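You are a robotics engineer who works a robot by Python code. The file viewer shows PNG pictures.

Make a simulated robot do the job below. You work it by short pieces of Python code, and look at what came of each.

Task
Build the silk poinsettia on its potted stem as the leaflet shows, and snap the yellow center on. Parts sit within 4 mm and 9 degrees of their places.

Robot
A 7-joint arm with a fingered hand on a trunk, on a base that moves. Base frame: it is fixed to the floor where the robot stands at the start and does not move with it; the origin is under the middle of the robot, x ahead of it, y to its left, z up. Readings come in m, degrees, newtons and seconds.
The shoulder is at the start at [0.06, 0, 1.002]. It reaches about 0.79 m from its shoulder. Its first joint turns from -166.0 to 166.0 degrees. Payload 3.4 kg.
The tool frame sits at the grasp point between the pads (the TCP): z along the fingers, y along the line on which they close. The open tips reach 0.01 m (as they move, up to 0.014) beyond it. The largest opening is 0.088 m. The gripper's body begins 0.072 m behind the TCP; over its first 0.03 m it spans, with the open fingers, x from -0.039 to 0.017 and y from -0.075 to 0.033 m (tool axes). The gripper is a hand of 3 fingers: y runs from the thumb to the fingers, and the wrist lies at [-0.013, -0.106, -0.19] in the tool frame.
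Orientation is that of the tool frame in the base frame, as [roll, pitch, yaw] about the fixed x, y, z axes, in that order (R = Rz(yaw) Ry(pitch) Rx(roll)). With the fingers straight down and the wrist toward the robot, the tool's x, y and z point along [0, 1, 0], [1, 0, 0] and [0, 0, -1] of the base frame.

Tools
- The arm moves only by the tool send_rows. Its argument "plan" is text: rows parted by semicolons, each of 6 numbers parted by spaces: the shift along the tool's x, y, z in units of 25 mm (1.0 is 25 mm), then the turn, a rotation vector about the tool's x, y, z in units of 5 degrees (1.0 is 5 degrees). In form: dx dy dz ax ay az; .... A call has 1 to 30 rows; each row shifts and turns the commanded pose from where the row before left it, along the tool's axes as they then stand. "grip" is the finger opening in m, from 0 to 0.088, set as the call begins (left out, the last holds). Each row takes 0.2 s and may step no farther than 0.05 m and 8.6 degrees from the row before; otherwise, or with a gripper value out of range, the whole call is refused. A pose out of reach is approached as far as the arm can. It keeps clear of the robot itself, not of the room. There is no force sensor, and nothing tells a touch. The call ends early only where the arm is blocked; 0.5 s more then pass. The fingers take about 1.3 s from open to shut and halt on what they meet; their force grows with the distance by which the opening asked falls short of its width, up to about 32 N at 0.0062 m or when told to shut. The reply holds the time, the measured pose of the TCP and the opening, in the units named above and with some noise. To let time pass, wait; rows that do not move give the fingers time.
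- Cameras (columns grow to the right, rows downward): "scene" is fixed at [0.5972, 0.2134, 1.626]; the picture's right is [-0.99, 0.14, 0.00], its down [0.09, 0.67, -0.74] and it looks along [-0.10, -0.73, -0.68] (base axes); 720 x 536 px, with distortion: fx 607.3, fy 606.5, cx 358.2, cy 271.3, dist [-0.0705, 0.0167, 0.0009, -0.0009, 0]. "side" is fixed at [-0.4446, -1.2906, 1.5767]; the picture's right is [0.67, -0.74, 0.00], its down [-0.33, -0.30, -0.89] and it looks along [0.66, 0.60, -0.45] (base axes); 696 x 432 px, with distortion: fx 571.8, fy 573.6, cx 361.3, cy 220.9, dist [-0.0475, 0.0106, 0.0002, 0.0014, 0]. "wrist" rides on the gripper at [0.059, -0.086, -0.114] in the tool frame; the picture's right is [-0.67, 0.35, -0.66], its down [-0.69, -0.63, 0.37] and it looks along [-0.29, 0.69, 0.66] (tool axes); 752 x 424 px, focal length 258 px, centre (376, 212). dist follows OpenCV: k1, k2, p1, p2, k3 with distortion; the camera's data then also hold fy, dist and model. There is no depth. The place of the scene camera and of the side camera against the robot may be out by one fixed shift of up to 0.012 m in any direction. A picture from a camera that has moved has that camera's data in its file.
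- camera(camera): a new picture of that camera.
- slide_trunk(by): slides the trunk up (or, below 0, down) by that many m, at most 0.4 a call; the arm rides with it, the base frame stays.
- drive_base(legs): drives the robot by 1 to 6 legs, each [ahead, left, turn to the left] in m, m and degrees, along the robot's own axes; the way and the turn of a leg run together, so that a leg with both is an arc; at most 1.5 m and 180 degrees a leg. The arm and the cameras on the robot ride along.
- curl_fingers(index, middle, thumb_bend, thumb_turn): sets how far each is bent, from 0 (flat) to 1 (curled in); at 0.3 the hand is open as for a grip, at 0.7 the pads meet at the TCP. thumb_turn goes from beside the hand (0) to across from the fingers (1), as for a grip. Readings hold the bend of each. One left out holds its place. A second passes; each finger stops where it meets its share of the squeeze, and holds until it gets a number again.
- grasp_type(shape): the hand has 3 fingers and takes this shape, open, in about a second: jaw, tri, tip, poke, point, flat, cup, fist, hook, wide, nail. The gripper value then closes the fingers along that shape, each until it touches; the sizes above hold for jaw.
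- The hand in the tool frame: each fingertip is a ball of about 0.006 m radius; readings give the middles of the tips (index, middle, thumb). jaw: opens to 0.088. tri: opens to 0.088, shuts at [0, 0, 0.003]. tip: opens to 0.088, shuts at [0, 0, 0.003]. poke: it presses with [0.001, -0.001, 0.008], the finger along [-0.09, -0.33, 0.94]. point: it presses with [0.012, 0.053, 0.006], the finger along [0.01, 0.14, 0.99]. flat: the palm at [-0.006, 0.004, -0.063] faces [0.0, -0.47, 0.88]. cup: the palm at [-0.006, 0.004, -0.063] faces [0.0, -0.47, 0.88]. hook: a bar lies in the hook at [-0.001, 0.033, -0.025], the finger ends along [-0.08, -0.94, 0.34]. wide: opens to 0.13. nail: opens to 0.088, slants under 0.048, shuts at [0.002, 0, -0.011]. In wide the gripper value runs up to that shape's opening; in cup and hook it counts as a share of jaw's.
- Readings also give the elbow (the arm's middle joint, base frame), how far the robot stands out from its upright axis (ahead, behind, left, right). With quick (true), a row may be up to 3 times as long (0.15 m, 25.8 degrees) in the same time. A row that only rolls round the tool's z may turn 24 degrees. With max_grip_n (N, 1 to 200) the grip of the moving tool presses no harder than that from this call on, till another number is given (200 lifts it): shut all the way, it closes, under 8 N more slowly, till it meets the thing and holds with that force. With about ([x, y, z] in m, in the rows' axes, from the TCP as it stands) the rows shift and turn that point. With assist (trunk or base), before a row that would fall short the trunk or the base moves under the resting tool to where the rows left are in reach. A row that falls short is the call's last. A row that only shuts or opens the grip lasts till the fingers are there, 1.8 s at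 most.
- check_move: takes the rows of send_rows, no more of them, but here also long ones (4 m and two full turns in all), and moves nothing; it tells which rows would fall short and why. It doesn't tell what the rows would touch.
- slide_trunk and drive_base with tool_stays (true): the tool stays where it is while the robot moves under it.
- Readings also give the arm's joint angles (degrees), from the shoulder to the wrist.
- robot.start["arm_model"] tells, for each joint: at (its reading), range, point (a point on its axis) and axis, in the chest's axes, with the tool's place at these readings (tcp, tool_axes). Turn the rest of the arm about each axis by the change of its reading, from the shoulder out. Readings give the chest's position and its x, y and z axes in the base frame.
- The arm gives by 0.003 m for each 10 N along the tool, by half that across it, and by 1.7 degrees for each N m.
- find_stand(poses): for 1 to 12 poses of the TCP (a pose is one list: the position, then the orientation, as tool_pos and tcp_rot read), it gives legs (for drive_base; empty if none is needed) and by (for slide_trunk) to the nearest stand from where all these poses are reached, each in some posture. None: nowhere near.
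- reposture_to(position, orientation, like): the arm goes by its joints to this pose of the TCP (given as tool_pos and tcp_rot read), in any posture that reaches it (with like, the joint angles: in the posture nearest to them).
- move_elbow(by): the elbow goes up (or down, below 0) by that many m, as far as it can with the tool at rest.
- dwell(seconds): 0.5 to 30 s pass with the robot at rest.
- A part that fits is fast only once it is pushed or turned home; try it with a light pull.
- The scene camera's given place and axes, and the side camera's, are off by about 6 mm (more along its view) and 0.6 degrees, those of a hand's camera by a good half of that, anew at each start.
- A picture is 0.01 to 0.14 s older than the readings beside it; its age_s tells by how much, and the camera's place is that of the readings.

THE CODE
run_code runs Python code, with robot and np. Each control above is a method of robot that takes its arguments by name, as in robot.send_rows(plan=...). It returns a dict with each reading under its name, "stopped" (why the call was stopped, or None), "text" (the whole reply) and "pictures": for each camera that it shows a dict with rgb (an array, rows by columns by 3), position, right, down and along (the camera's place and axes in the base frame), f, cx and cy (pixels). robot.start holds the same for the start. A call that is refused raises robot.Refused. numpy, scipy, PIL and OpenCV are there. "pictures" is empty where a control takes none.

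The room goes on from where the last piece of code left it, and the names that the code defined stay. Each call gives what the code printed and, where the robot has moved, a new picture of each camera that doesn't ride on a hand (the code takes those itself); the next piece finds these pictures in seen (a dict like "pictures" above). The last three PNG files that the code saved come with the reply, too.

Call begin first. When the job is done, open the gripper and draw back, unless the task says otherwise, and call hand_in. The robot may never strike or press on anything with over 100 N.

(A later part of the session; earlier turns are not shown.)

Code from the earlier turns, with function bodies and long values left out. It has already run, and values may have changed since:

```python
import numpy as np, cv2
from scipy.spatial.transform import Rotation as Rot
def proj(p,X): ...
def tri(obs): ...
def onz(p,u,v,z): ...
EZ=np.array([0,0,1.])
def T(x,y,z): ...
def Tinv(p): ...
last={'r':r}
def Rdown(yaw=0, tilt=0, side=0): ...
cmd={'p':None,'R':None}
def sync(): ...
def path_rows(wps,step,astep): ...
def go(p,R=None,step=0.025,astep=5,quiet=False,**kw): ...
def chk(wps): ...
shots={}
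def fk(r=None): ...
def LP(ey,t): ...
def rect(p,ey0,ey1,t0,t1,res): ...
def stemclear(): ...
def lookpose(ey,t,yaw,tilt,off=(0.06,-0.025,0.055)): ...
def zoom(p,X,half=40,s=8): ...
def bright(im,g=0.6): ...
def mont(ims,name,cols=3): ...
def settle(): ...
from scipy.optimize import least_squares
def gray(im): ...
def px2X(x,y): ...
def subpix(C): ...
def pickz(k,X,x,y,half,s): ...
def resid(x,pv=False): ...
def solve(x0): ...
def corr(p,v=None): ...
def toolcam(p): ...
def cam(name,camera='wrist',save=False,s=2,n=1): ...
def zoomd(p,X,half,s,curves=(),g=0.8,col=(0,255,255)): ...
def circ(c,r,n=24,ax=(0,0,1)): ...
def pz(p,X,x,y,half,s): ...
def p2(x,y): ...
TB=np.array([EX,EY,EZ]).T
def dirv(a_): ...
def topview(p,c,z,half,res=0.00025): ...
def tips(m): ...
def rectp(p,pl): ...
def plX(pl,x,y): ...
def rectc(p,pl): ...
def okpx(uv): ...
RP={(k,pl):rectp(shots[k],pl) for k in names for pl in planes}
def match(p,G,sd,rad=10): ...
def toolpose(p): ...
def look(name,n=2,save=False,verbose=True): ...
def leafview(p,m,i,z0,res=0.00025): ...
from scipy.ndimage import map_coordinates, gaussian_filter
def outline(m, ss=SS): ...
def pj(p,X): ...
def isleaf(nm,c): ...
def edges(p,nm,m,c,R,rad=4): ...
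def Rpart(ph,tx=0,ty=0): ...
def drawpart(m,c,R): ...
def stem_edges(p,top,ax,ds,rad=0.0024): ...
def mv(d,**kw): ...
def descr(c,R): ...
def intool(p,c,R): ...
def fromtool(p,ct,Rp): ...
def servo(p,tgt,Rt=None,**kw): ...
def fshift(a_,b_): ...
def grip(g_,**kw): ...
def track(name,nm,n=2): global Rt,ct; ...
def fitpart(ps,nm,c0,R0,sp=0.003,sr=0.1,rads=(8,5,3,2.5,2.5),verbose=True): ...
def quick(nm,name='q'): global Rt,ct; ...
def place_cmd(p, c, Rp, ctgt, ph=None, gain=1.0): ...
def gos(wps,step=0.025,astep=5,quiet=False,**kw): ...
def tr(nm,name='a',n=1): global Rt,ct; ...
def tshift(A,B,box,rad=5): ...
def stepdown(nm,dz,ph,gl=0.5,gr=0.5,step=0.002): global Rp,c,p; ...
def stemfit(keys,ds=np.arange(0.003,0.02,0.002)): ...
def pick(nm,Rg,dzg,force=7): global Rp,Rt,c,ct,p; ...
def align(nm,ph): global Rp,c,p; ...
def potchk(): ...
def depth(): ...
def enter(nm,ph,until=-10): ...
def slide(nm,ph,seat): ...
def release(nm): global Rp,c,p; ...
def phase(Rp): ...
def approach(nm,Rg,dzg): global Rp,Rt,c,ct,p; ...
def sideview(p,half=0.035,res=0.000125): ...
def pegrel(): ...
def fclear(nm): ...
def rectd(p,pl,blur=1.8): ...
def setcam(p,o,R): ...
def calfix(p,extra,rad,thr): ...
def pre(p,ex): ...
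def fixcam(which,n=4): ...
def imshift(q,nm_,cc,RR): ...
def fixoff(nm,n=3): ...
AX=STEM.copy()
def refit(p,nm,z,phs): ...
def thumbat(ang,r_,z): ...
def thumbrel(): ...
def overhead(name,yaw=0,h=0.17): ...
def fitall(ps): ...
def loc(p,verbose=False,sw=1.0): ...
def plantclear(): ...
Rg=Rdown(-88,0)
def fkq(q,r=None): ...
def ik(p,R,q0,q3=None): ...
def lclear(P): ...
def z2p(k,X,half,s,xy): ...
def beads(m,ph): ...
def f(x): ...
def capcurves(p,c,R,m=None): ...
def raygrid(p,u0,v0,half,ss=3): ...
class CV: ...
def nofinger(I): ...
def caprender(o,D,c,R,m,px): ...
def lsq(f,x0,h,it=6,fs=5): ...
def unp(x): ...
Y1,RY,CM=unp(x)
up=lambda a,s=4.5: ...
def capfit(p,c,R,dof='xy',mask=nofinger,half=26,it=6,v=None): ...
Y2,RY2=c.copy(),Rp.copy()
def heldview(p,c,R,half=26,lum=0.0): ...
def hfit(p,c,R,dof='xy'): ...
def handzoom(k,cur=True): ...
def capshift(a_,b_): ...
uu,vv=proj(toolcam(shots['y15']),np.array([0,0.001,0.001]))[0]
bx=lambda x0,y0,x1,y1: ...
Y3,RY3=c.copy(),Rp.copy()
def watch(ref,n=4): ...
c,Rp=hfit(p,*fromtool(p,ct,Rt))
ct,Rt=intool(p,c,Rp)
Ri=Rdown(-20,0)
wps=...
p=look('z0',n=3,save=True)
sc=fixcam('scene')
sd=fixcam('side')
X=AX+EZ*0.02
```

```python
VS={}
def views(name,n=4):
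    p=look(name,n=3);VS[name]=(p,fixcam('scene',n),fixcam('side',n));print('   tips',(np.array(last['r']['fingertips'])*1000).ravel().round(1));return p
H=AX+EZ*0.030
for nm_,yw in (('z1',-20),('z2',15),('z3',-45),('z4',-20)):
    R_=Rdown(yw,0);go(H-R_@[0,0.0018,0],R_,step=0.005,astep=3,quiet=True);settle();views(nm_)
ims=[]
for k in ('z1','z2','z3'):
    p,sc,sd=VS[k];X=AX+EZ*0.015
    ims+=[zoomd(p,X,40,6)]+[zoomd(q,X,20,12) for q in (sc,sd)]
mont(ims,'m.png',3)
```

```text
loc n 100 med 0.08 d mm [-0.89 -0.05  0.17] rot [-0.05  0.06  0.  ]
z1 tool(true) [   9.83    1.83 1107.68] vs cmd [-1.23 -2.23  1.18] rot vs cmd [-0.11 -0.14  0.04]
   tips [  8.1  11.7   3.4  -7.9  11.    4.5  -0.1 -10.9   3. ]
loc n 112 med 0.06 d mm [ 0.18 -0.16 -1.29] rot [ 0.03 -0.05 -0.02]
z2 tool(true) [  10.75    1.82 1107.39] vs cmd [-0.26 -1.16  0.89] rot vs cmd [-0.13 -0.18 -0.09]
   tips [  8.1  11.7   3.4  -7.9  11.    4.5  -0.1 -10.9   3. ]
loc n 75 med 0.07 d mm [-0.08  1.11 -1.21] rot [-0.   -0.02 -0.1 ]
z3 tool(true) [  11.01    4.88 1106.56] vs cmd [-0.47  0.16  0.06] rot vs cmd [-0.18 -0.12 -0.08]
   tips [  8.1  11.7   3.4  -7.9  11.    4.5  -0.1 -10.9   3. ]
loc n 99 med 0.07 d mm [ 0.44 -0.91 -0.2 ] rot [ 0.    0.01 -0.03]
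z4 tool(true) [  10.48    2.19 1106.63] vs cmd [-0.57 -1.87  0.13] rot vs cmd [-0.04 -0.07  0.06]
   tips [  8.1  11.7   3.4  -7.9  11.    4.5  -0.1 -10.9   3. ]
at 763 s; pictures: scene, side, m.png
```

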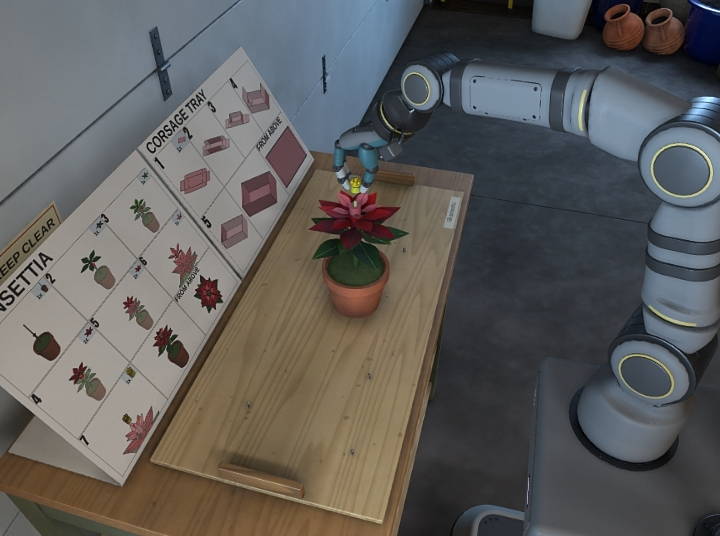

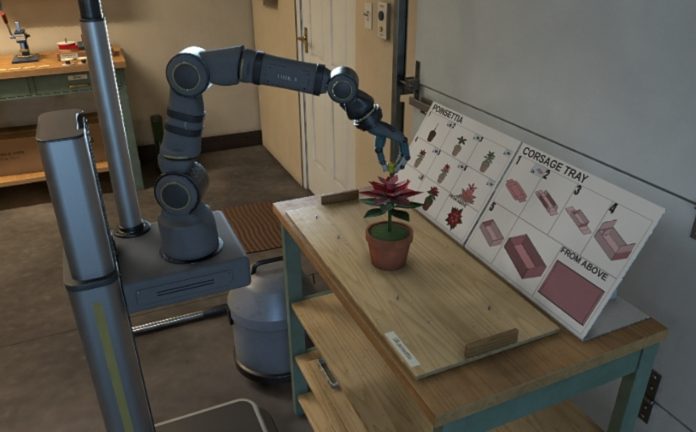

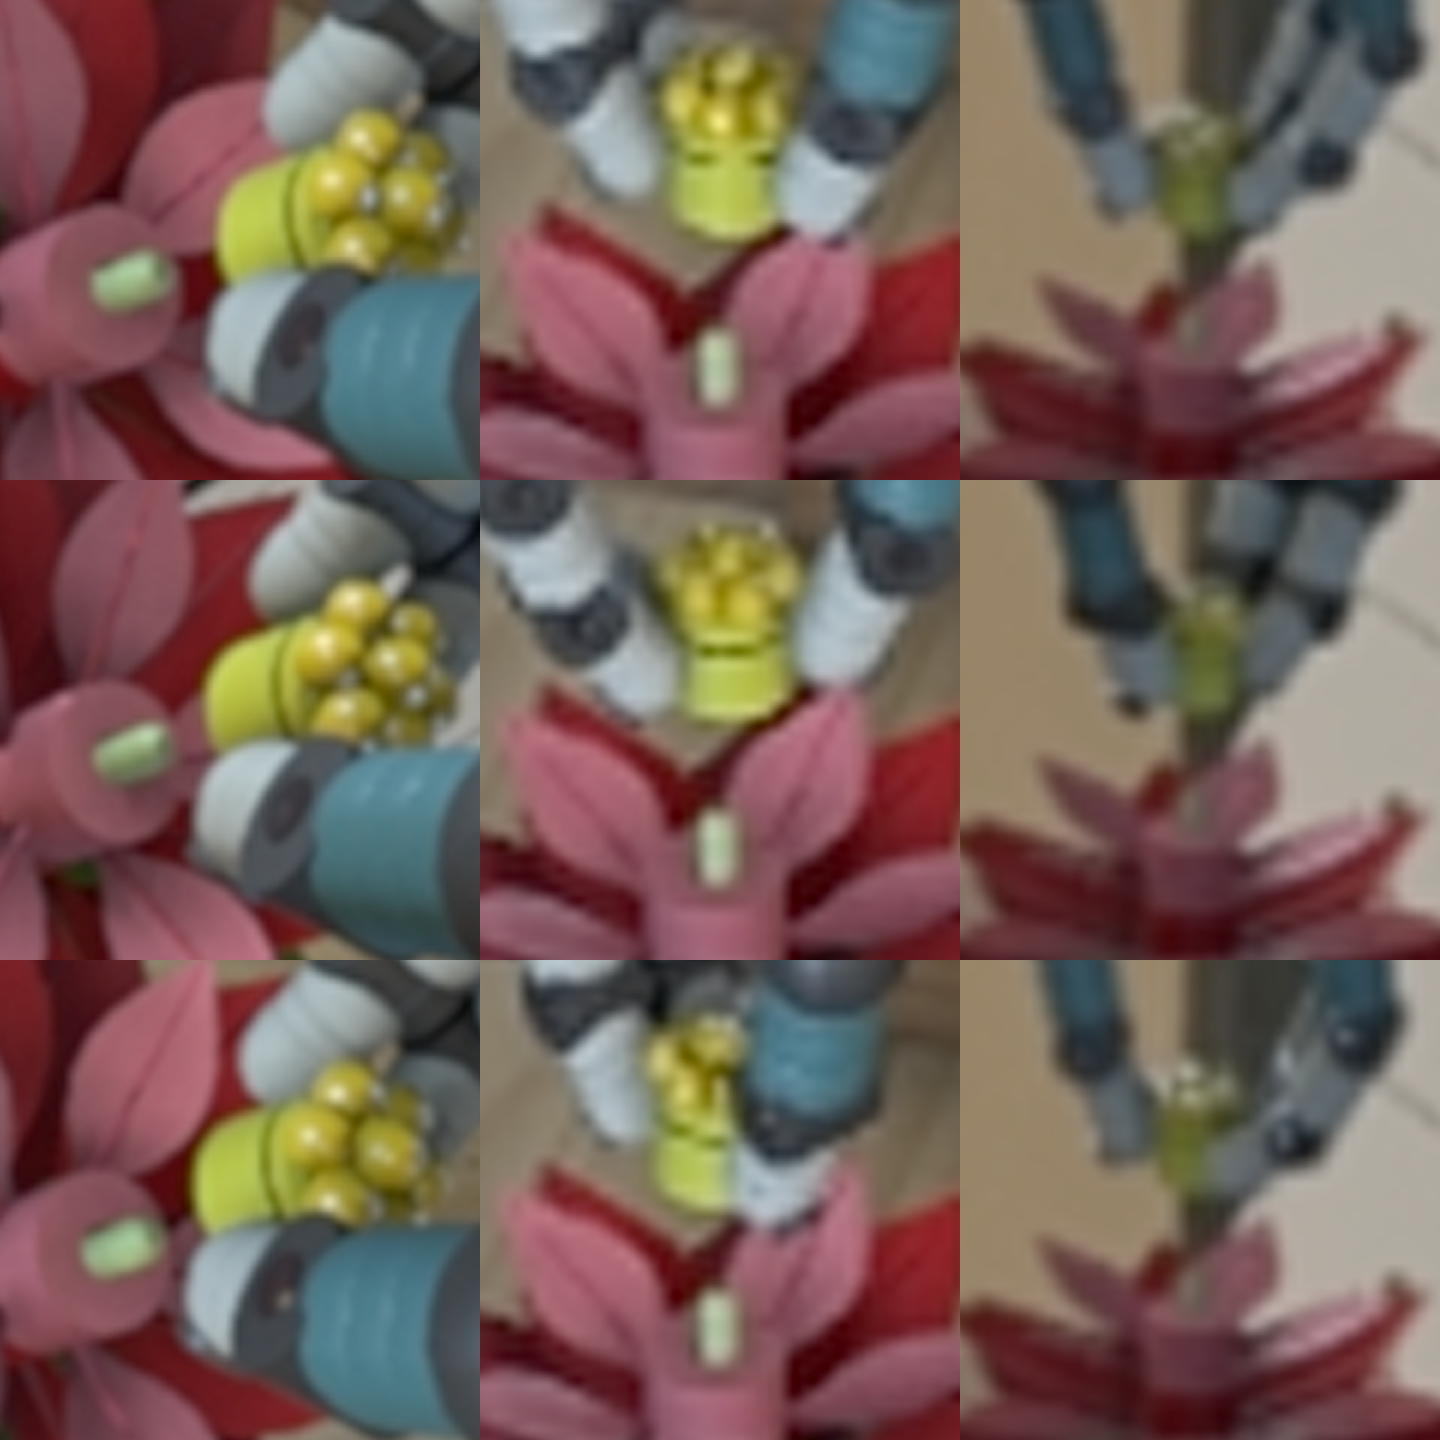

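```python
def stemc(p,X,rad):
    u,v=proj(p,X)[0];I=p['rgb'].astype(float);U,Vv=np.meshgrid(np.arange(I.shape[1]),np.arange(I.shape[0]))
    g=I[...,1]-I[...,0]
    for it in range(3):
        m=np.hypot(U-u,Vv-v)<rad;hi=np.percentile(g[m],97);lo=np.percentile(g[m],35);w=np.clip((g-lo)/(hi-lo),0,1);w=np.clip((w-0.3)/0.4,0,1)*m
        u,v=(w*U).sum()/w.sum(),(w*Vv).sum()/w.sum()
    return u,v,w.sum()
SM=AX-EZ*0.004
obs=[(shots[k],*stemc(shots[k],SM,9.5)[:2]) for k in ('z0','z1','z2','z3','z4')]
S0,res=tri(obs);print(Tinv(S0)*1000,res)
for o in obs: print((Tinv(onz(*o,S0[2]))*1000).round(2))
FX={}
for k in ('z1','z2','z3','z4'):
    p,sc,sd=VS[k];u,v,n=stemc(sc,S0,5);d=np.array([u,v])-proj(sc,S0)[0];print(k,'scene off',d.round(2),round(n,1))
    q=dict(sc);q['cx']+=d[0];q['cy']+=d[1];FX[k]=q
def yview(p,X,half,mask=None,sig=0.8):
    v=CV(p,X,half=half,ss=3 if half<15 else 2,sig=sig);I=v.I.copy();v.I=np.stack([I[...,1]-I[...,2],0*I[...,0],0*I[...,0]],-1)
    v.W=np.ones(I.shape[:2]) if mask is None else mask[v.v-half:v.v+half,v.u-half:v.u+half].astype(float);return v
poly=np.array([(70,310),(110,275),(160,272),(225,268),(262,282),(390,282),(410,170),(480,60),(700,60),(700,700),(40,700)])/6+[uu-40,vv-40]
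THM=np.ones((424,752),np.uint8);cv2.fillPoly(THM,[np.round(poly).astype(np.int32)],0)
def unc(x): return ct+x[:3]*1e-3,Rot.from_rotvec(x[3:]*0.1).as_matrix()@Rt
VW=[(k,yview(shots[k],fromtool(shots[k],ct+Rt[:,2]*0.01,Rt)[0],26,THM)) for k in ('z1','z2','z3','z4')]
VSs=[(k,yview(FX[k],fromtool(shots[k],ct+Rt[:,2]*0.01,Rt)[0],12)) for k in ('z1','z2','z4')]
def ff(x,ws=2.0):
    c_,R_=unc(x);return np.concatenate([v.res(*fromtool(shots[k],c_,R_),CM)[::3] for k,v in VW]+[ws*v.res(*fromtool(shots[k],c_,R_),CM)[::3] for k,v in VSs])
x,e=lsq(ff,np.zeros(6),0.12,10,fs=10);ct2,Rt2=unc(x);print('in tool',ct2*1000,np.degrees(Rt2[:2,2]),e,'was',ct*1000)
ims=[]
for k in ('z1','z2','z4'):
    c_,R_=fromtool(shots[k],ct2,Rt2);print(k,(Tinv(c_)*1000).round(2),phase(R_));X=AX+EZ*0.02
    ims+=[zoomd(shots[k],X,40,6,capcurves(shots[k],c_,R_)+[circ(S0+EZ*0.004,0.0025,12),circ(S0-EZ*0.004,0.009)],col=(0,0,255)),zoomd(FX[k],X,20,12,capcurves(FX[k],c_,R_)+[circ(S0+EZ*0.004,0.0025,12),circ(S0-EZ*0.004,0.009)],col=(0,0,255))]
mont(ims[::2]+ims[1::2],'m.png',3)
```

```text
[  12.6473    4.4953 1072.1217] [0.0001, 0.0002, 0.0005, 0.0006, 0.0001]
[  12.57    4.44 1072.12]
[  12.7     4.23 1072.12]
[  13.17    4.2  1072.12]
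[  12.41    5.23 1072.12]
[  12.57    4.51 1072.12]
z1 scene off [-0.3  -0.16] 19.5
z2 scene off [-0.27 -0.16] 19.1
z3 scene off [-0.32 -0.12] 19.6
z4 scene off [-0.29 -0.14] 20.0
in tool [ 1.4991  0.8828 10.9731] [-7.6751  4.9255] 4.154374853153755 was [-0.1575  1.8159 10.2203]
z1 [  11.2     2.92 1096.71] 92.67250194718183
z2 [  11.25    3.47 1096.42] 127.52860107874557
z4 [  11.84    3.29 1095.66] 92.68650697343554
at 763 s; pictures: m.png
```

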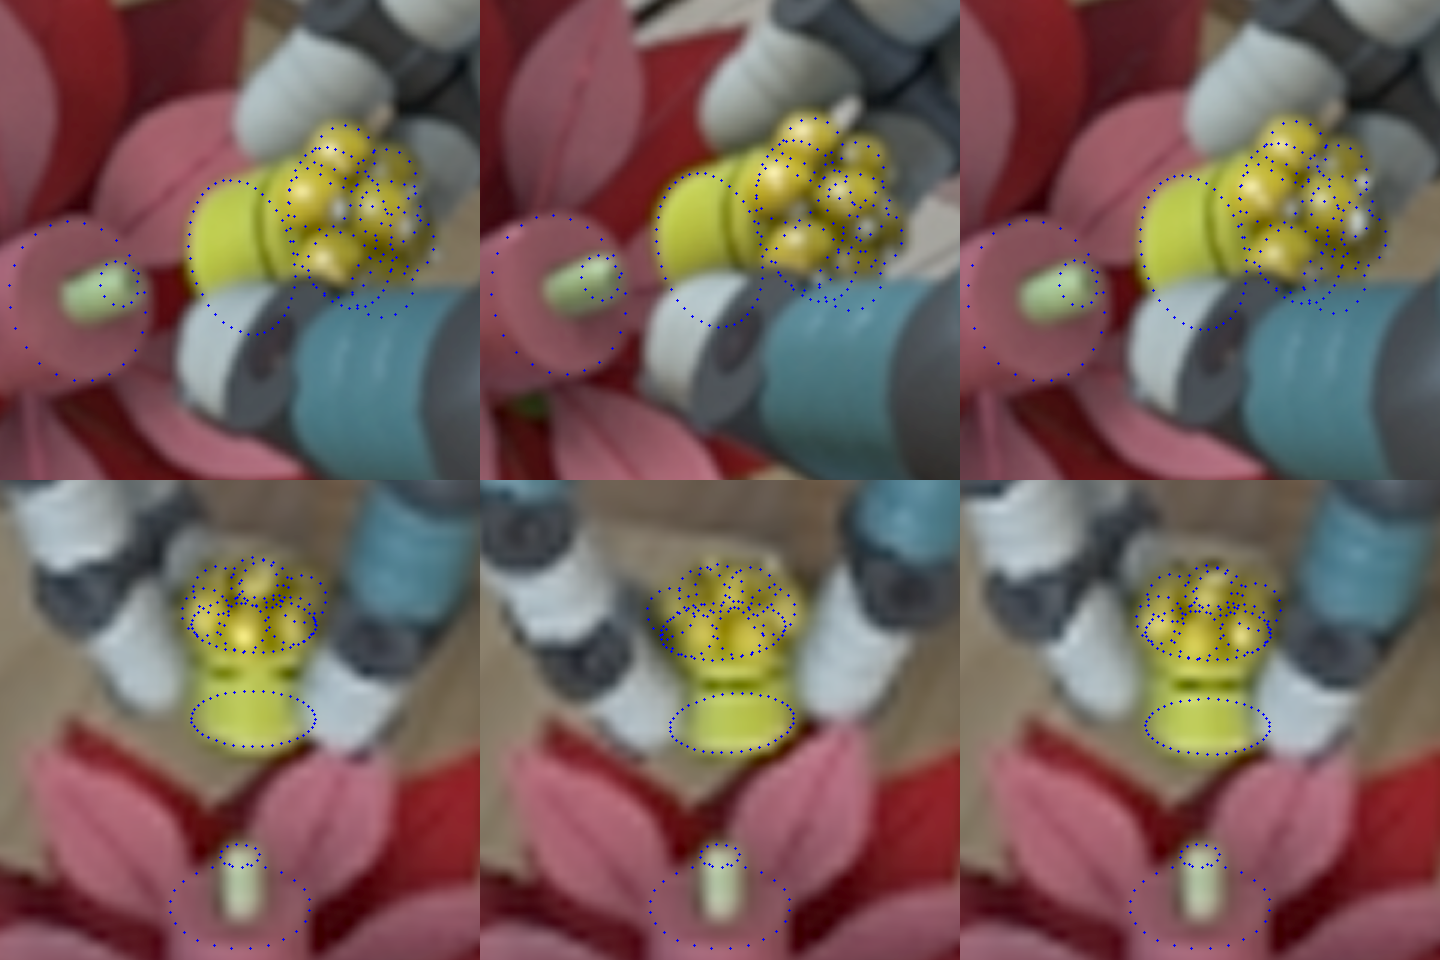

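```python
R_=Rdown(3,0);go(H-R_@[0.001,0.001,0]+EZ*0.008,R_,step=0.005,astep=3,quiet=True);settle();views('z5',8)
for k in ('z5',):
    p,sc,sd=VS[k];u,v,n=stemc(sc,S0,5);d=np.array([u,v])-proj(sc,S0)[0];q=dict(sc);q['cx']+=d[0];q['cy']+=d[1];FX[k]=q
def gridz(p,X,half,s,g=1.0):
    return zoomd(p,X,half,s,g=g).copy()
ims=[gridz(toolcam(shots['z5']),np.array([0,0.001,0.001]),30,12),gridz(toolcam(shots['z2']),np.array([0,0.001,0.001]),30,12)]
for k in ('z5','z2'): ims.append(gridz(FX[k],fromtool(shots[k],np.array([0,0.001,0.001]),Rt)[0],12,30))
mont(ims,'m.png',2)
```

```text
Traceback (most recent call last):
  File "code112", line 3, in views
    p=look(name,n=3);VS[name]=(p,fixcam('scene',n),fixcam('side',n));print('   tips',(np.array(last['r']['fingertips'])*1000).ravel().round(1));return p
  File "code20", line 21, in look
    p=loc(cam(name,n=n,save=save),verbose);shots[name]=p
  File "code88", line 5, in loc
    G={pl:rectp(p,pl) for pl in planes};o=[(i,match(p,G[sd[0]],sd,rad=LR)) for i,sd in enumerate(FS)];o=[a_ for a_ in o if a_[1] is not None]
          ~~~~~^^^^^^
  File "code19", line 11, in rectp
    H=K@R.T@np.c_[e1*res,e2*res,o-p['position']]
                  ~~^~~~
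ValueError: operands could not be broadcast together with shapes (3,) (5,)
at 766 s; pictures: scene, side
```

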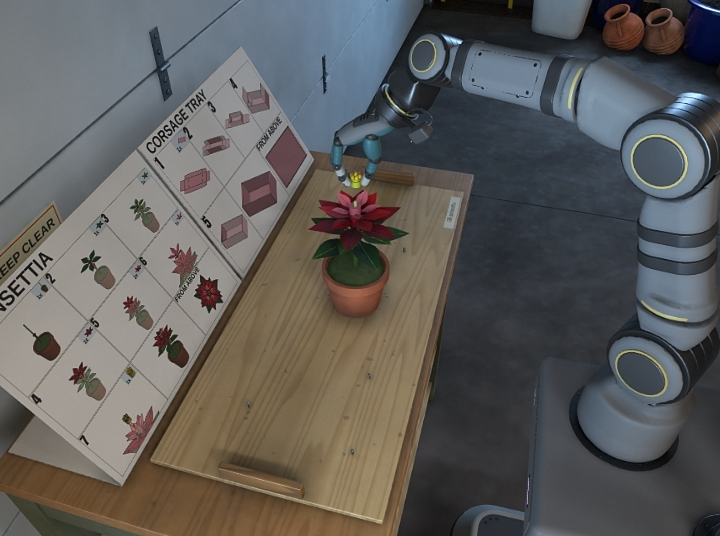

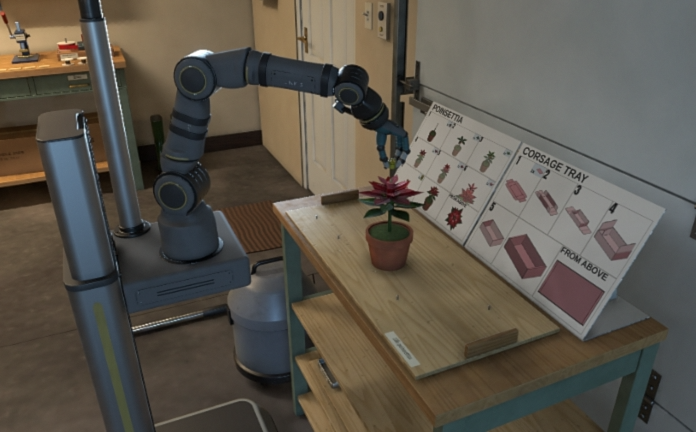

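```python
for res in (0.0004,0.0005,0.0006):
    print(res,np.abs(rectp(shots['l2'],'L')-RP['l2','L']).mean())
res=0.0005
views('z5',8)
for k in ('z5',):
    p,sc,sd_=VS[k];u,v,n=stemc(sc,S0,5);d=np.array([u,v])-proj(sc,S0)[0];q=dict(sc);q['cx']+=d[0];q['cy']+=d[1];FX[k]=q
def gridz(p,X,half,s,g=1.0):
    return zoomd(p,X,half,s,g=g).copy()
ims=[gridz(toolcam(shots['z5']),np.array([0,0.001,0.001]),30,12),gridz(toolcam(shots['z2']),np.array([0,0.001,0.001]),30,12)]
for k in ('z5','z2'): ims.append(gridz(FX[k],fromtool(shots[k],np.array([0,0.001,0.001]),Rt)[0],12,30))
mont(ims,'m.png',2)
```

```text
0.0004 50.484882
0.0005 0.48253226
0.0006 43.709103
loc n 105 med 0.07 d mm [0.51 0.22 0.58] rot [0.   0.05 0.07]
z5 tool(true) [  11.43    1.15 1116.17] vs cmd [-0.37 -1.25  1.67] rot vs cmd [-0.02 -0.06  0.2 ]
   tips [  8.1  11.7   3.4  -7.9  11.    4.5  -0.1 -10.9   3. ]
at 766 s; pictures: m.png
```

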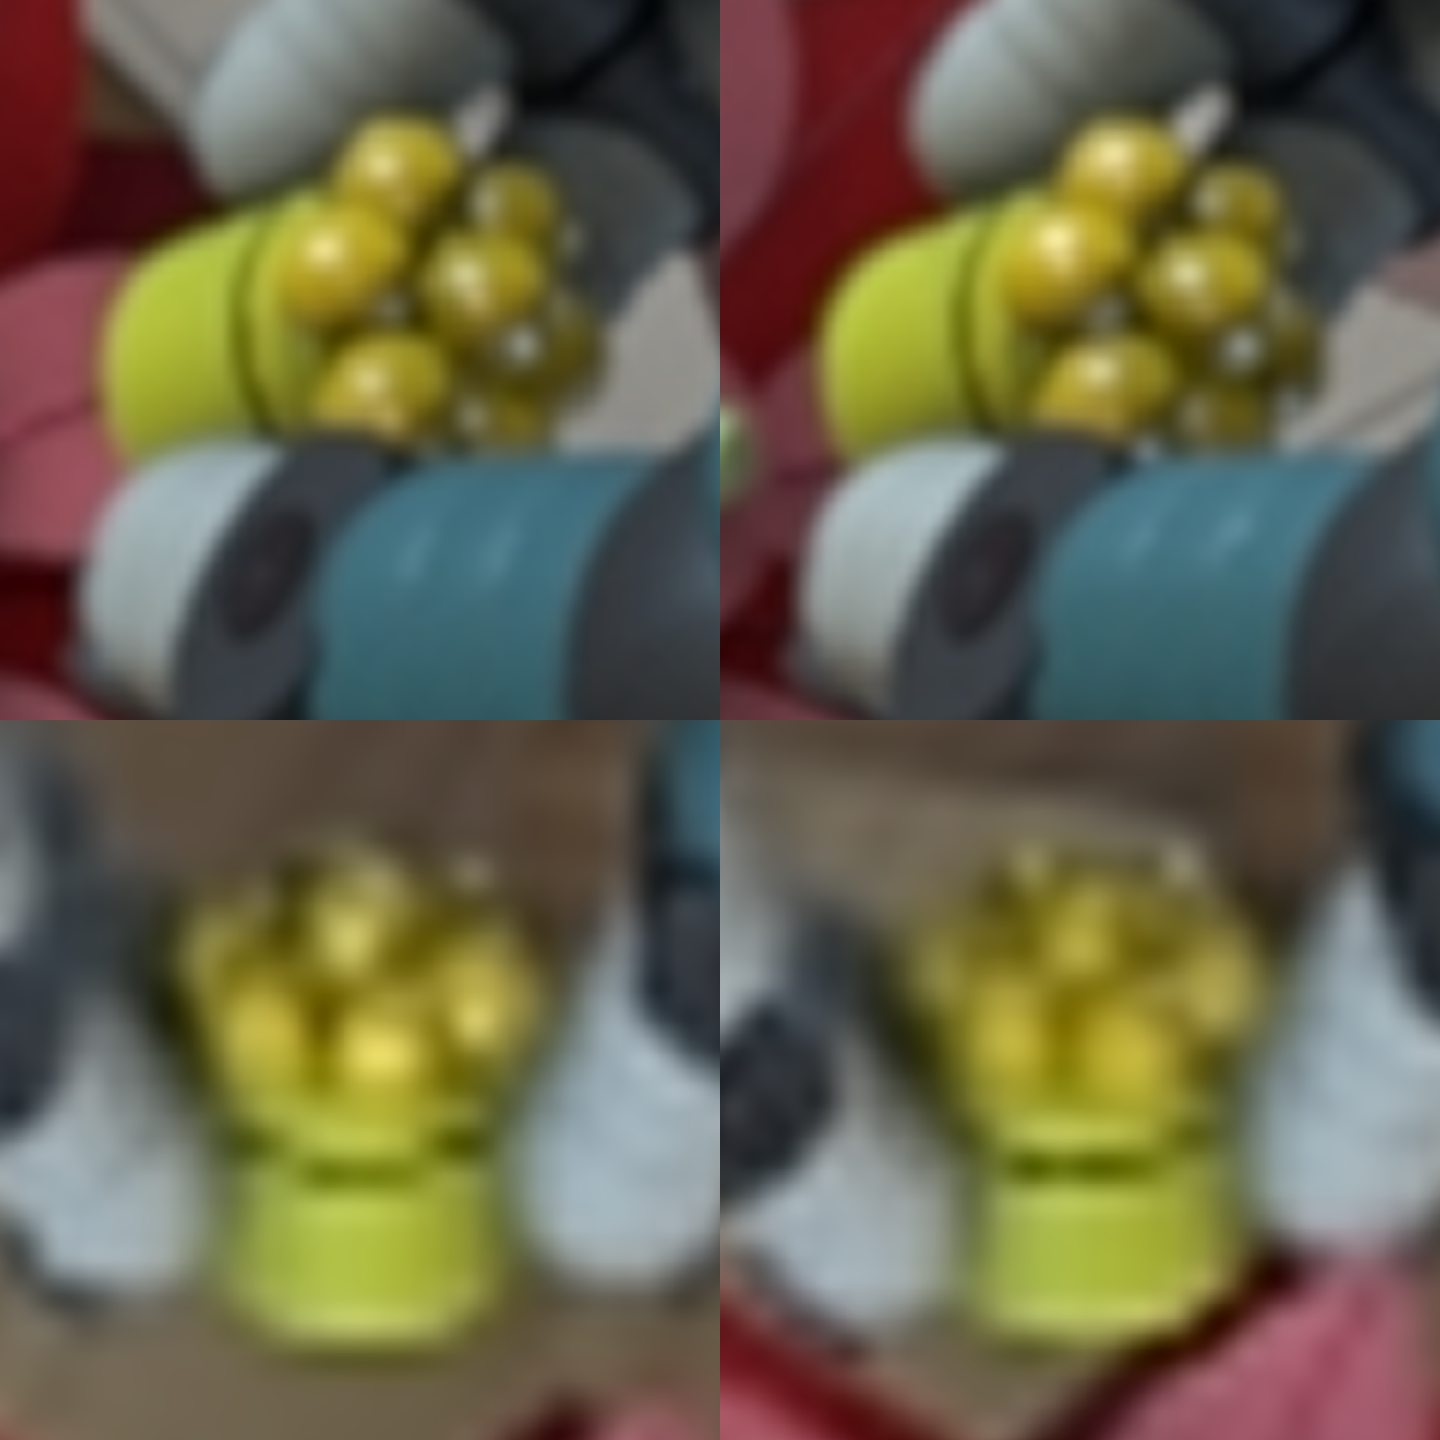

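```python
def enh(im): 
    lo,hi=np.percentile(im,1),np.percentile(im,99.5);return np.clip((im-lo)/(hi-lo)*255,0,255).astype(np.uint8)
ims=[enh(gridz(toolcam(shots[k]),np.array([0,0.001,0.001]),30,12)) for k in ('y19','y22','y13','z5')]
mont(ims,'m.png',2)
```

```text
at 766 s; pictures: m.png
```

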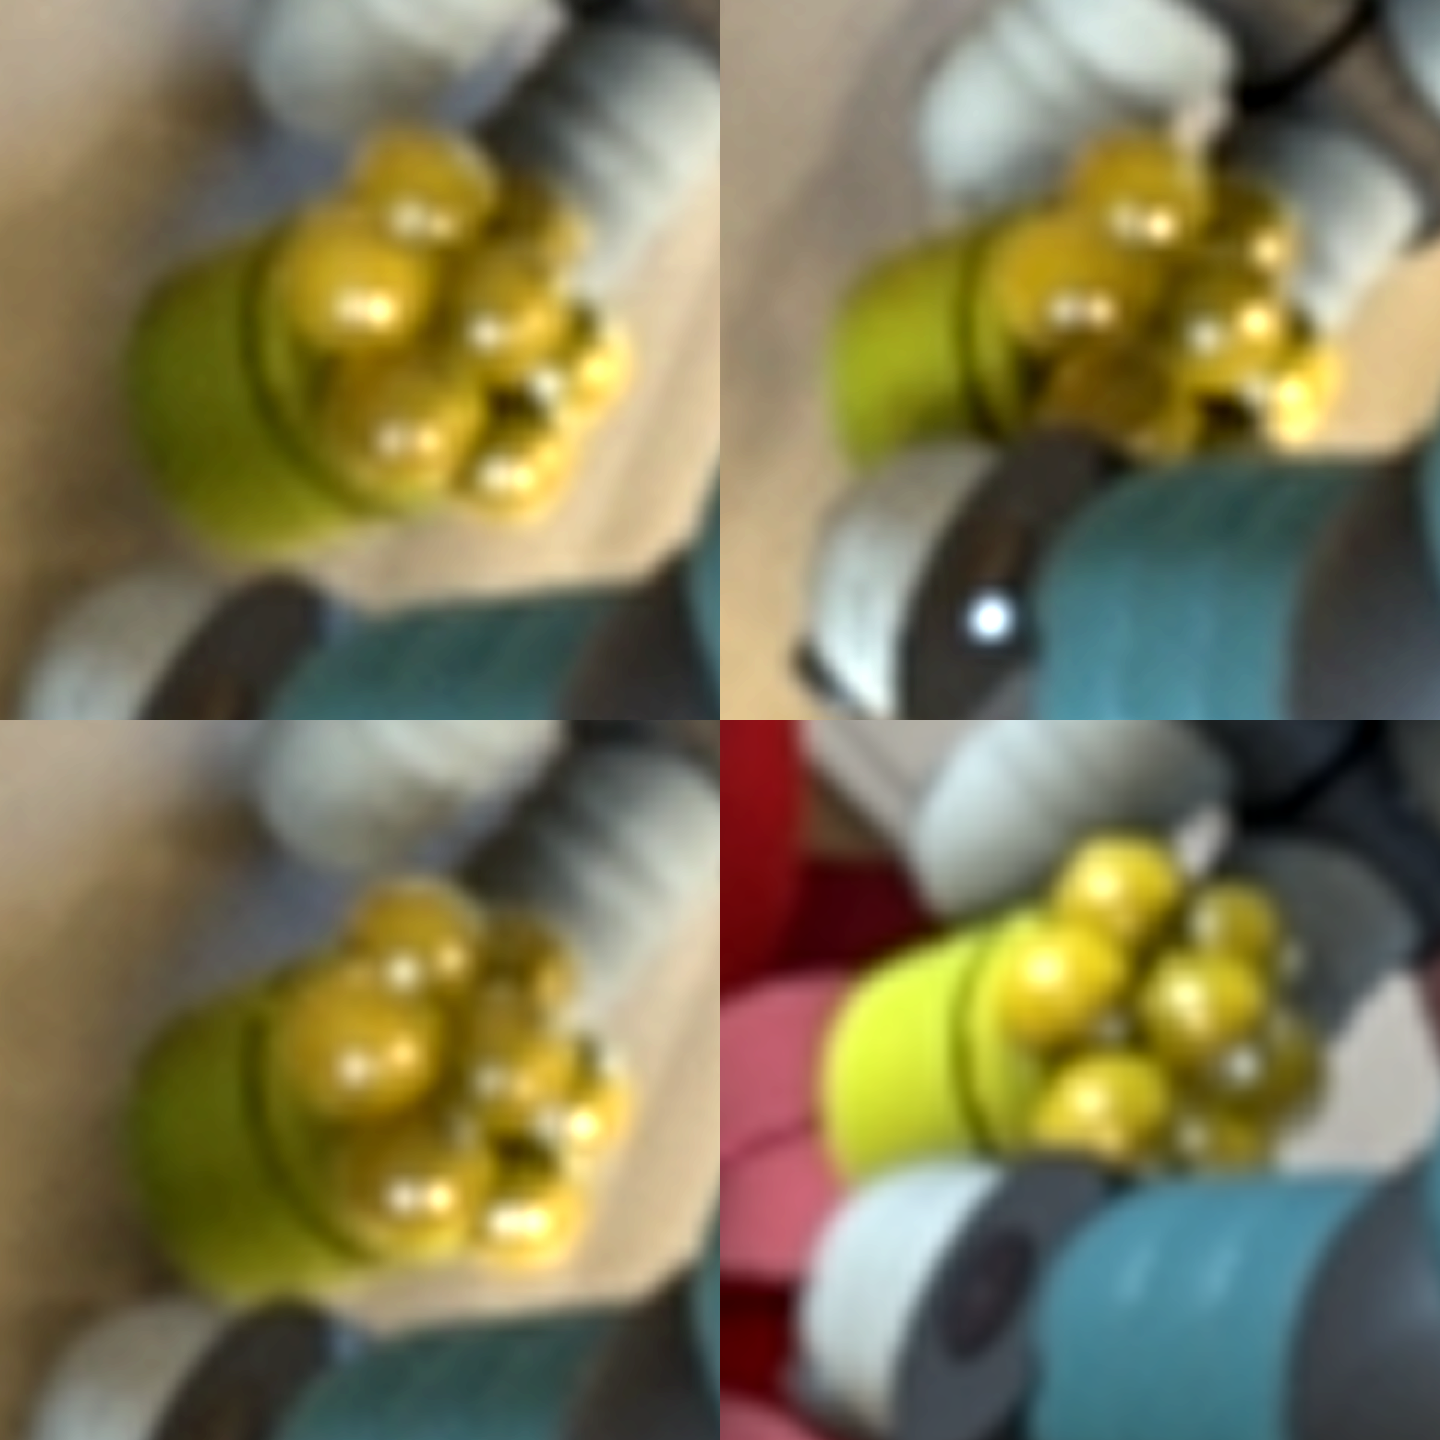

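```python
def groovepts(q,g,up,r,angs,rad=2.5):
    # q: camera, g groove centre, up axis
    a=q['position']-g;a-=up*(a@up);a/=np.linalg.norm(a);b_=np.cross(up,a);G=gaussian_filter(q['rgb'][...,:2].astype(float).mean(2),0.5);out=[]
    for t in np.radians(angs):
        X=g+r*(a*np.cos(t)+b_*np.sin(t));X2=g+r*(a*np.cos(t+0.02)+b_*np.sin(t+0.02));u=pj(q,X)[0];tt=pj(q,X2)[0]-u;tt/=np.linalg.norm(tt);n=np.array([-tt[1],tt[0]])
        d=np.arange(-rad-1.3,rad+1.31,0.1);Q=u+d[:,None]*n;I=np.log(map_coordinates(G,[Q[:,1],Q[:,0]],order=3)+3);s_=I[26:]+I[:-26]-2*I[13:-13];j=np.argmax(s_)
        if 0<j<len(s_)-1 and s_[j]>0.08 and min(I[j],I[j+26])-I[j+13]>0.01: out.append((t,u+d[13+j]*n,n))
    return out,a,b_
def groovefit(q,g,angs,up=np.array([0,0,-1.]),r=0.0076,freer=False):
    for rad in (2.5,1.5,1.2):
        E,a,b_=groovepts(q,g,up,r,angs,rad)
        def f(x):
            r_=r+(x[2]*1e-3 if freer else 0);return np.r_[[(pj(q,g+(a*x[0]+b_*x[1])*1e-3+r_*(a*np.cos(t)+b_*np.sin(t)))[0]-u)@n for t,u,n in E],x[2]*0.01]
        s=least_squares(f,np.zeros(3),loss='soft_l1',f_scale=0.15);g=g+(a*s.x[0]+b_*s.x[1])*1e-3;r+=s.x[2]*1e-3*freer
    return g,r,len(E),np.median(abs(s.fun)),E
ims=[]
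for k in ('y5','y7','y8','y10','y13','y19'):
    q=toolcam(shots[k]);c0=Y1 if k in('y5','y7','y8','y10') else (Y2 if k=='y13' else Y3);g0=intool(shots[k],c0+EZ*0.01,RY)[0]
    g,r,n,e,E=groovefit(q,g0,np.arange(-75,76,5),freer=True);print(k,(g*1000).round(2),round(r*1000,2),n,round(e,2),'model',(g0*1000).round(2))
for k in ('y19','y21','y22','z0','z1','z2','z3','z4','z5'):
    q=toolcam(shots[k]);g,r,n,e,E=groovefit(q,np.array([0.0004,0.0014,0.0003]),np.arange(-75,76,5));print(k,(g*1000).round(2),'h',round(g@[820,570,0],2),n,round(e,2))
    if k in('y19','y22','z5'):
        im=enh(gridz(q,np.array([0,0.001,0.001]),20,12));u0_=pj(q,np.array([0,0.001,0.001]))[0]-20
        for t,u,n_ in E: cv2.circle(im,tuple(((u-u0_)*12).astype(int).tolist()),2,(255,0,0),-1)
        for u in pj(q,circ(g,r,60)): cv2.circle(im,tuple(((u-u0_)*12).astype(int).tolist()),1,(0,255,255),-1)
        ims.append(im)
mont(ims,'m.png',3)
```

```text
y5 [ 0.72  1.75 29.65] 7.7 21 0.09 model [ 0.51  2.39 29.65]
y7 [ 0.24 -1.1  17.26] 7.78 23 0.01 model [ 0.22 -0.78 17.26]
y8 [-0.06  1.68  3.93] 7.76 28 0.08 model [-0.13  1.91  3.93]
y10 [0.06 0.81 0.64] 7.84 27 0.08 model [-0.08  0.9   0.64]
y13 [-0.99  0.25  0.47] 7.61 27 0.01 model [-1.1   0.88  0.47]
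y19 [-0.05  1.29  0.23] 7.64 29 0.08 model [-0.1   1.77  0.23]
y19 [-0.06  1.3   0.3 ] h 0.69 29 0.1
y21 [0.31 1.02 0.3 ] h 0.84 19 0.11
y22 [0.33 1.15 0.3 ] h 0.92 21 0.12
z0 [0.38 1.03 0.3 ] h 0.9 18 0.08
z1 [0.4  1.06 0.3 ] h 0.93 18 0.09
z2 [0.43 1.11 0.3 ] h 0.98 17 0.07
z3 [0.5  1.02 0.3 ] h 1.0 18 0.11
z4 [0.6  1.12 0.3 ] h 1.14 19 0.09
z5 [0.61 1.13 0.3 ] h 1.14 18 0.07
at 766 s; pictures: m.png
```

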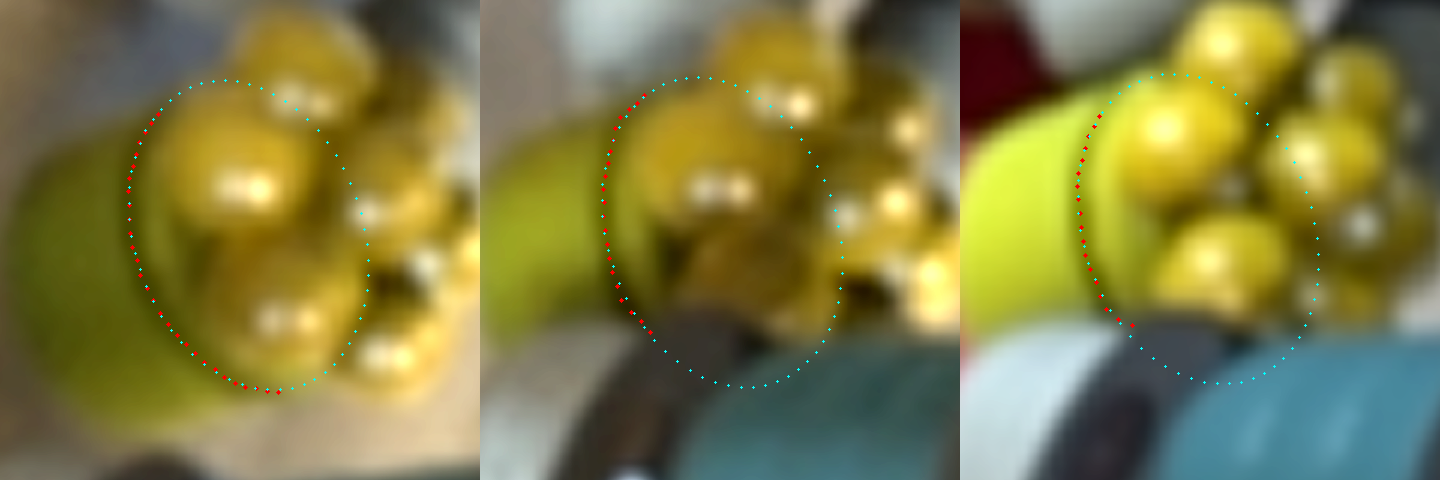

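```python
TIP=np.r_[S0[:2],1.0763];G0=np.array([0.0006,0.0011,0.0003]);gcur=G0.copy();LOG=[]
def st(name='q',n=2,prt=True):
    global gcur,p
    p=look(name,n=n,verbose=False);gcur,r_,n_,e_,E=groovefit(toolcam(p),gcur,np.arange(-75,76,5))
    t,R=toolpose(p);cb=t+R@(gcur+[0.0002,0.00005,0.0105]);e=TB.T@(cb-TIP)*1000
    LOG.append((e,gcur.copy(),Tinv(cmd['p']),Tinv(t)))
    if prt: print('err',e.round(2),'groove',(gcur*1000).round(2),n_,'cmd-true',((Tinv(cmd['p'])-Tinv(t))*1000).round(2),'tips',(np.array(last['r']['fingertips'])*1000).ravel().round(1))
    return e
def togap(e,gap,gl=0.9,step=0.002,R=None):
    go(cmd['p']+TB@np.r_[-e[:2]*gl,gap-e[2]]*1e-3,R,step=step,astep=2,quiet=True);settle()
go(TIP+EZ*0.030-Ri@[0.0008,0.0011,0],Ri,step=0.005,astep=3,quiet=True);settle()
e=st()
for gap in (12,8,5,3.2):
    togap(e,gap);e=st()
def scv(name):
    sc=fixcam('scene',6);u,v,n=stemc(VS['z4'][1],S0,5);d=np.array([u,v])-proj(VS['z4'][1],S0)[0];sc['cx']+=d[0];sc['cy']+=d[1];FX[name]=sc;return sc
p=look('z6',n=3);sc=scv('z6');line=np.array([TIP+EZ*z for z in np.arange(-0.008,0.03,0.002)])
mont([zoomd(p,TIP+EZ*0.004,30,12,[line,circ(TIP-EZ*0.008,0.009)],1.0,(0,0,255)),zoomd(sc,TIP+EZ*0.004,15,24,[line,circ(TIP-EZ*0.008,0.009)],1.0,(0,0,255))],'m.png',2)
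```

```text
err [-0.43 -1.6  21.2 ] groove [0.6 1.1 0.3] 18 cmd-true [ 0.51  1.6  -2.  ] tips [  8.1  11.7   3.4  -7.9  11.    4.5  -0.1 -10.9   3. ]
err [-0.4   0.18 10.44] groove [0.62 1.13 0.3 ] 18 cmd-true [ 0.86  1.24 -0.44] tips [  8.1  11.7   3.4  -7.9  11.    4.5  -0.1 -10.9   3. ]
err [-0.52 -0.52  8.49] groove [0.64 1.12 0.3 ] 18 cmd-true [ 1.33  1.8  -0.93] tips [  8.1  11.7   3.4  -7.9  11.    4.5  -0.1 -10.9   3. ]
err [0.13 0.02 5.28] groove [0.64 1.14 0.3 ] 18 cmd-true [ 1.17  1.73 -1.21] tips [  8.1  11.7   3.4  -7.9  11.    4.5  -0.1 -10.9   3. ]
err [0.72 0.04 3.57] groove [0.65 1.14 0.3 ] 18 cmd-true [ 0.46  1.69 -1.58] tips [  8.1  11.7   3.4  -7.9  11.    4.5  -0.1 -10.9   3. ]
loc n 94 med 0.06 d mm [-0.15  0.27  0.62] rot [0.09 0.01 0.01]
z6 tool(true) [  11.97    4.16 1090.67] vs cmd [-0.47 -1.69  1.58] rot vs cmd [-0.05  0.11  0.09]
at 774 s; pictures: scene, side, m.png
```

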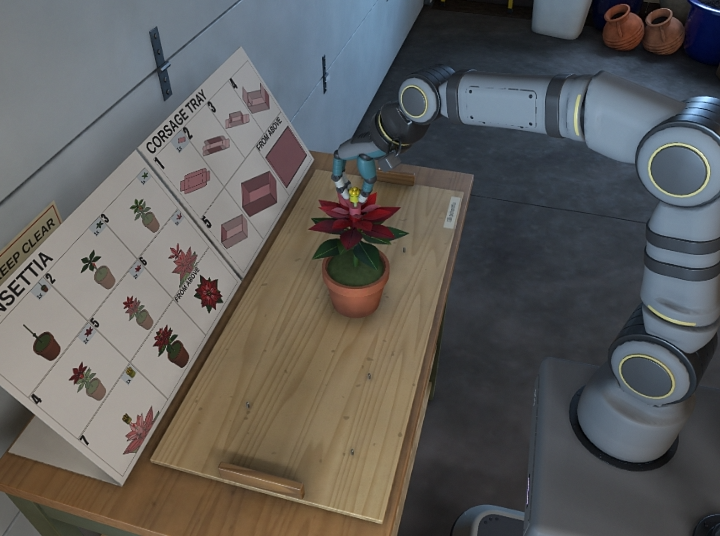

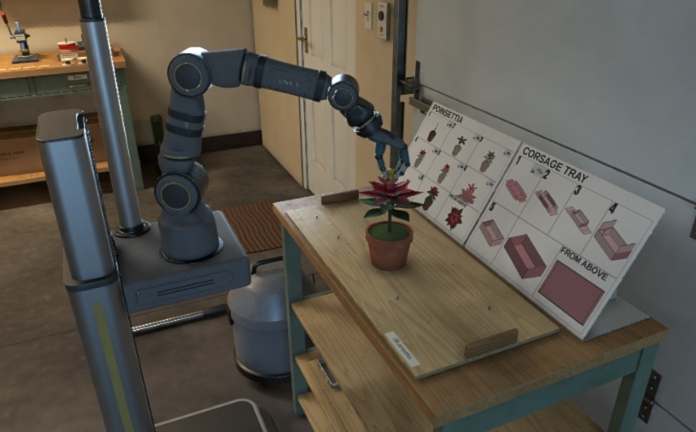

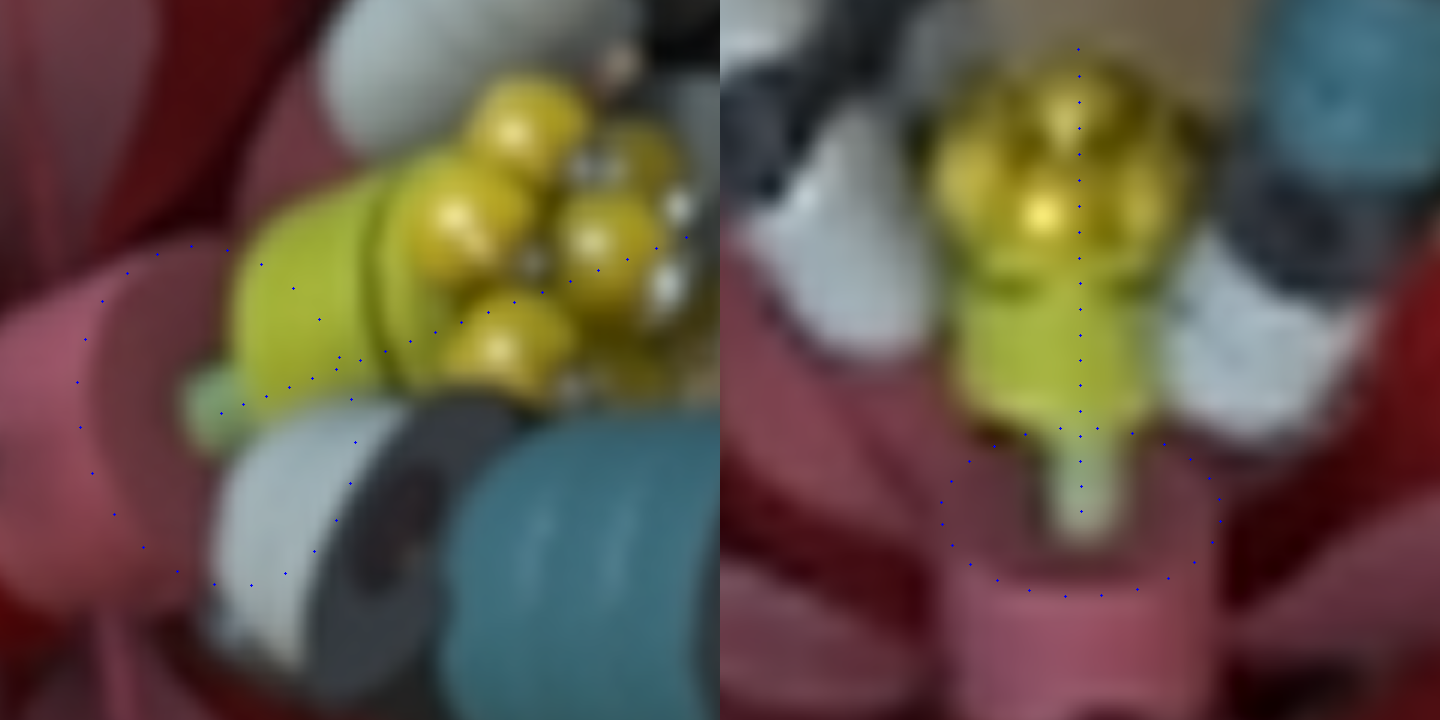

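```python
gref=gcur.copy()
def moved(): return np.linalg.norm(gcur-gref)*1000
e=st()
for it in range(4):
    togap(e,2.3-0.3*it,gl=0.8,step=0.001);e=st()
    if np.hypot(*e[:2])<0.3: break
for it in range(8):
    if np.hypot(*e[:2])>0.5 and e[2]>0.3: togap(e,e[2],gl=0.7,step=0.001)
    else: togap(e,e[2]-0.7,gl=0.6,step=0.001)
    e=st()
    if moved()>0.25 or e[2]<-2.0: break
p=look('z7',n=3);sc=scv('z7')
mont([zoomd(p,TIP+EZ*0.004,30,12,[line],1.0,(0,0,255)),zoomd(sc,TIP+EZ*0.004,15,24,[line],1.0,(0,0,255))],'m.png',2);potchk()
```

```text
err [0.71 0.04 3.58] groove [0.64 1.13 0.3 ] 18 cmd-true [ 0.46  1.69 -1.6 ] tips [  8.1  11.7   3.4  -7.9  11.    4.5  -0.1 -10.9   3. ]
err [-0.28  0.75  2.54] groove [0.63 1.13 0.3 ] 18 cmd-true [ 0.88  0.94 -1.84] tips [  8.1  11.7   3.4  -7.9  11.    4.5  -0.1 -10.9   3. ]
err [-0.51  0.09  1.23] groove [0.62 1.11 0.3 ] 18 cmd-true [ 1.31  0.99 -1.07] tips [  8.1  11.7   3.4  -7.9  11.    4.5  -0.1 -10.9   3. ]
err [ 0.32 -0.37  2.14] groove [0.65 1.14 0.3 ] 18 cmd-true [ 0.93  1.4  -1.51] tips [  8.1  11.7   3.4  -7.9  11.    4.5  -0.1 -10.9   3. ]
err [-0.21 -0.05  1.05] groove [0.63 1.12 0.3 ] 18 cmd-true [ 1.18  1.36 -1.16] tips [  8.1  11.7   3.4  -7.9  11.    4.5  -0.1 -10.9   3. ]
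err [-0.15 -0.02  1.  ] groove [0.63 1.12 0.3 ] 18 cmd-true [ 1.25  1.36 -1.81] tips [  8.1  11.7   3.4  -7.9  11.    4.5  -0.1 -10.9   3. ]
err [-0.17 -0.04  1.08] groove [0.62 1.11 0.3 ] 18 cmd-true [ 1.34  1.38 -2.6 ] tips [  8.1  11.7   3.4  -7.9  11.    4.5  -0.1 -10.9   3. ]
err [ 0.24 -0.09 -1.21] groove [0.63 1.1  0.3 ] 18 cmd-true [ 1.03  1.47 -1.  ] tips [  8.1  11.7   3.4  -7.9  11.    4.5  -0.1 -10.9   3. ]
err [-0.21  0.18 -1.19] groove [0.62 1.09 0.3 ] 18 cmd-true [ 1.32  1.25 -1.72] tips [  8.1  11.7   3.4  -7.9  11.    4.5  -0.1 -10.9   3. ]
err [-0.41 -0.48 -2.48] groove [0.43 1.12 0.3 ] 18 cmd-true [ 1.61  1.62 -1.13] tips [  8.1  11.7   3.4  -7.9  11.    4.5  -0.1 -10.9   3. ]
loc n 93 med 0.07 d mm [-0.02 -0.3  -0.68] rot [ 0.07 -0.01  0.07]
z7 tool(true) [  10.94    3.79 1084.57] vs cmd [-1.61 -1.66  1.08] rot vs cmd [-0.07  0.06  0.07]
    pot px: body [-0.13  0.08  0.99] side [-0.03 -0.07  1.  ]
at 783 s; pictures: scene, side, m.png
```

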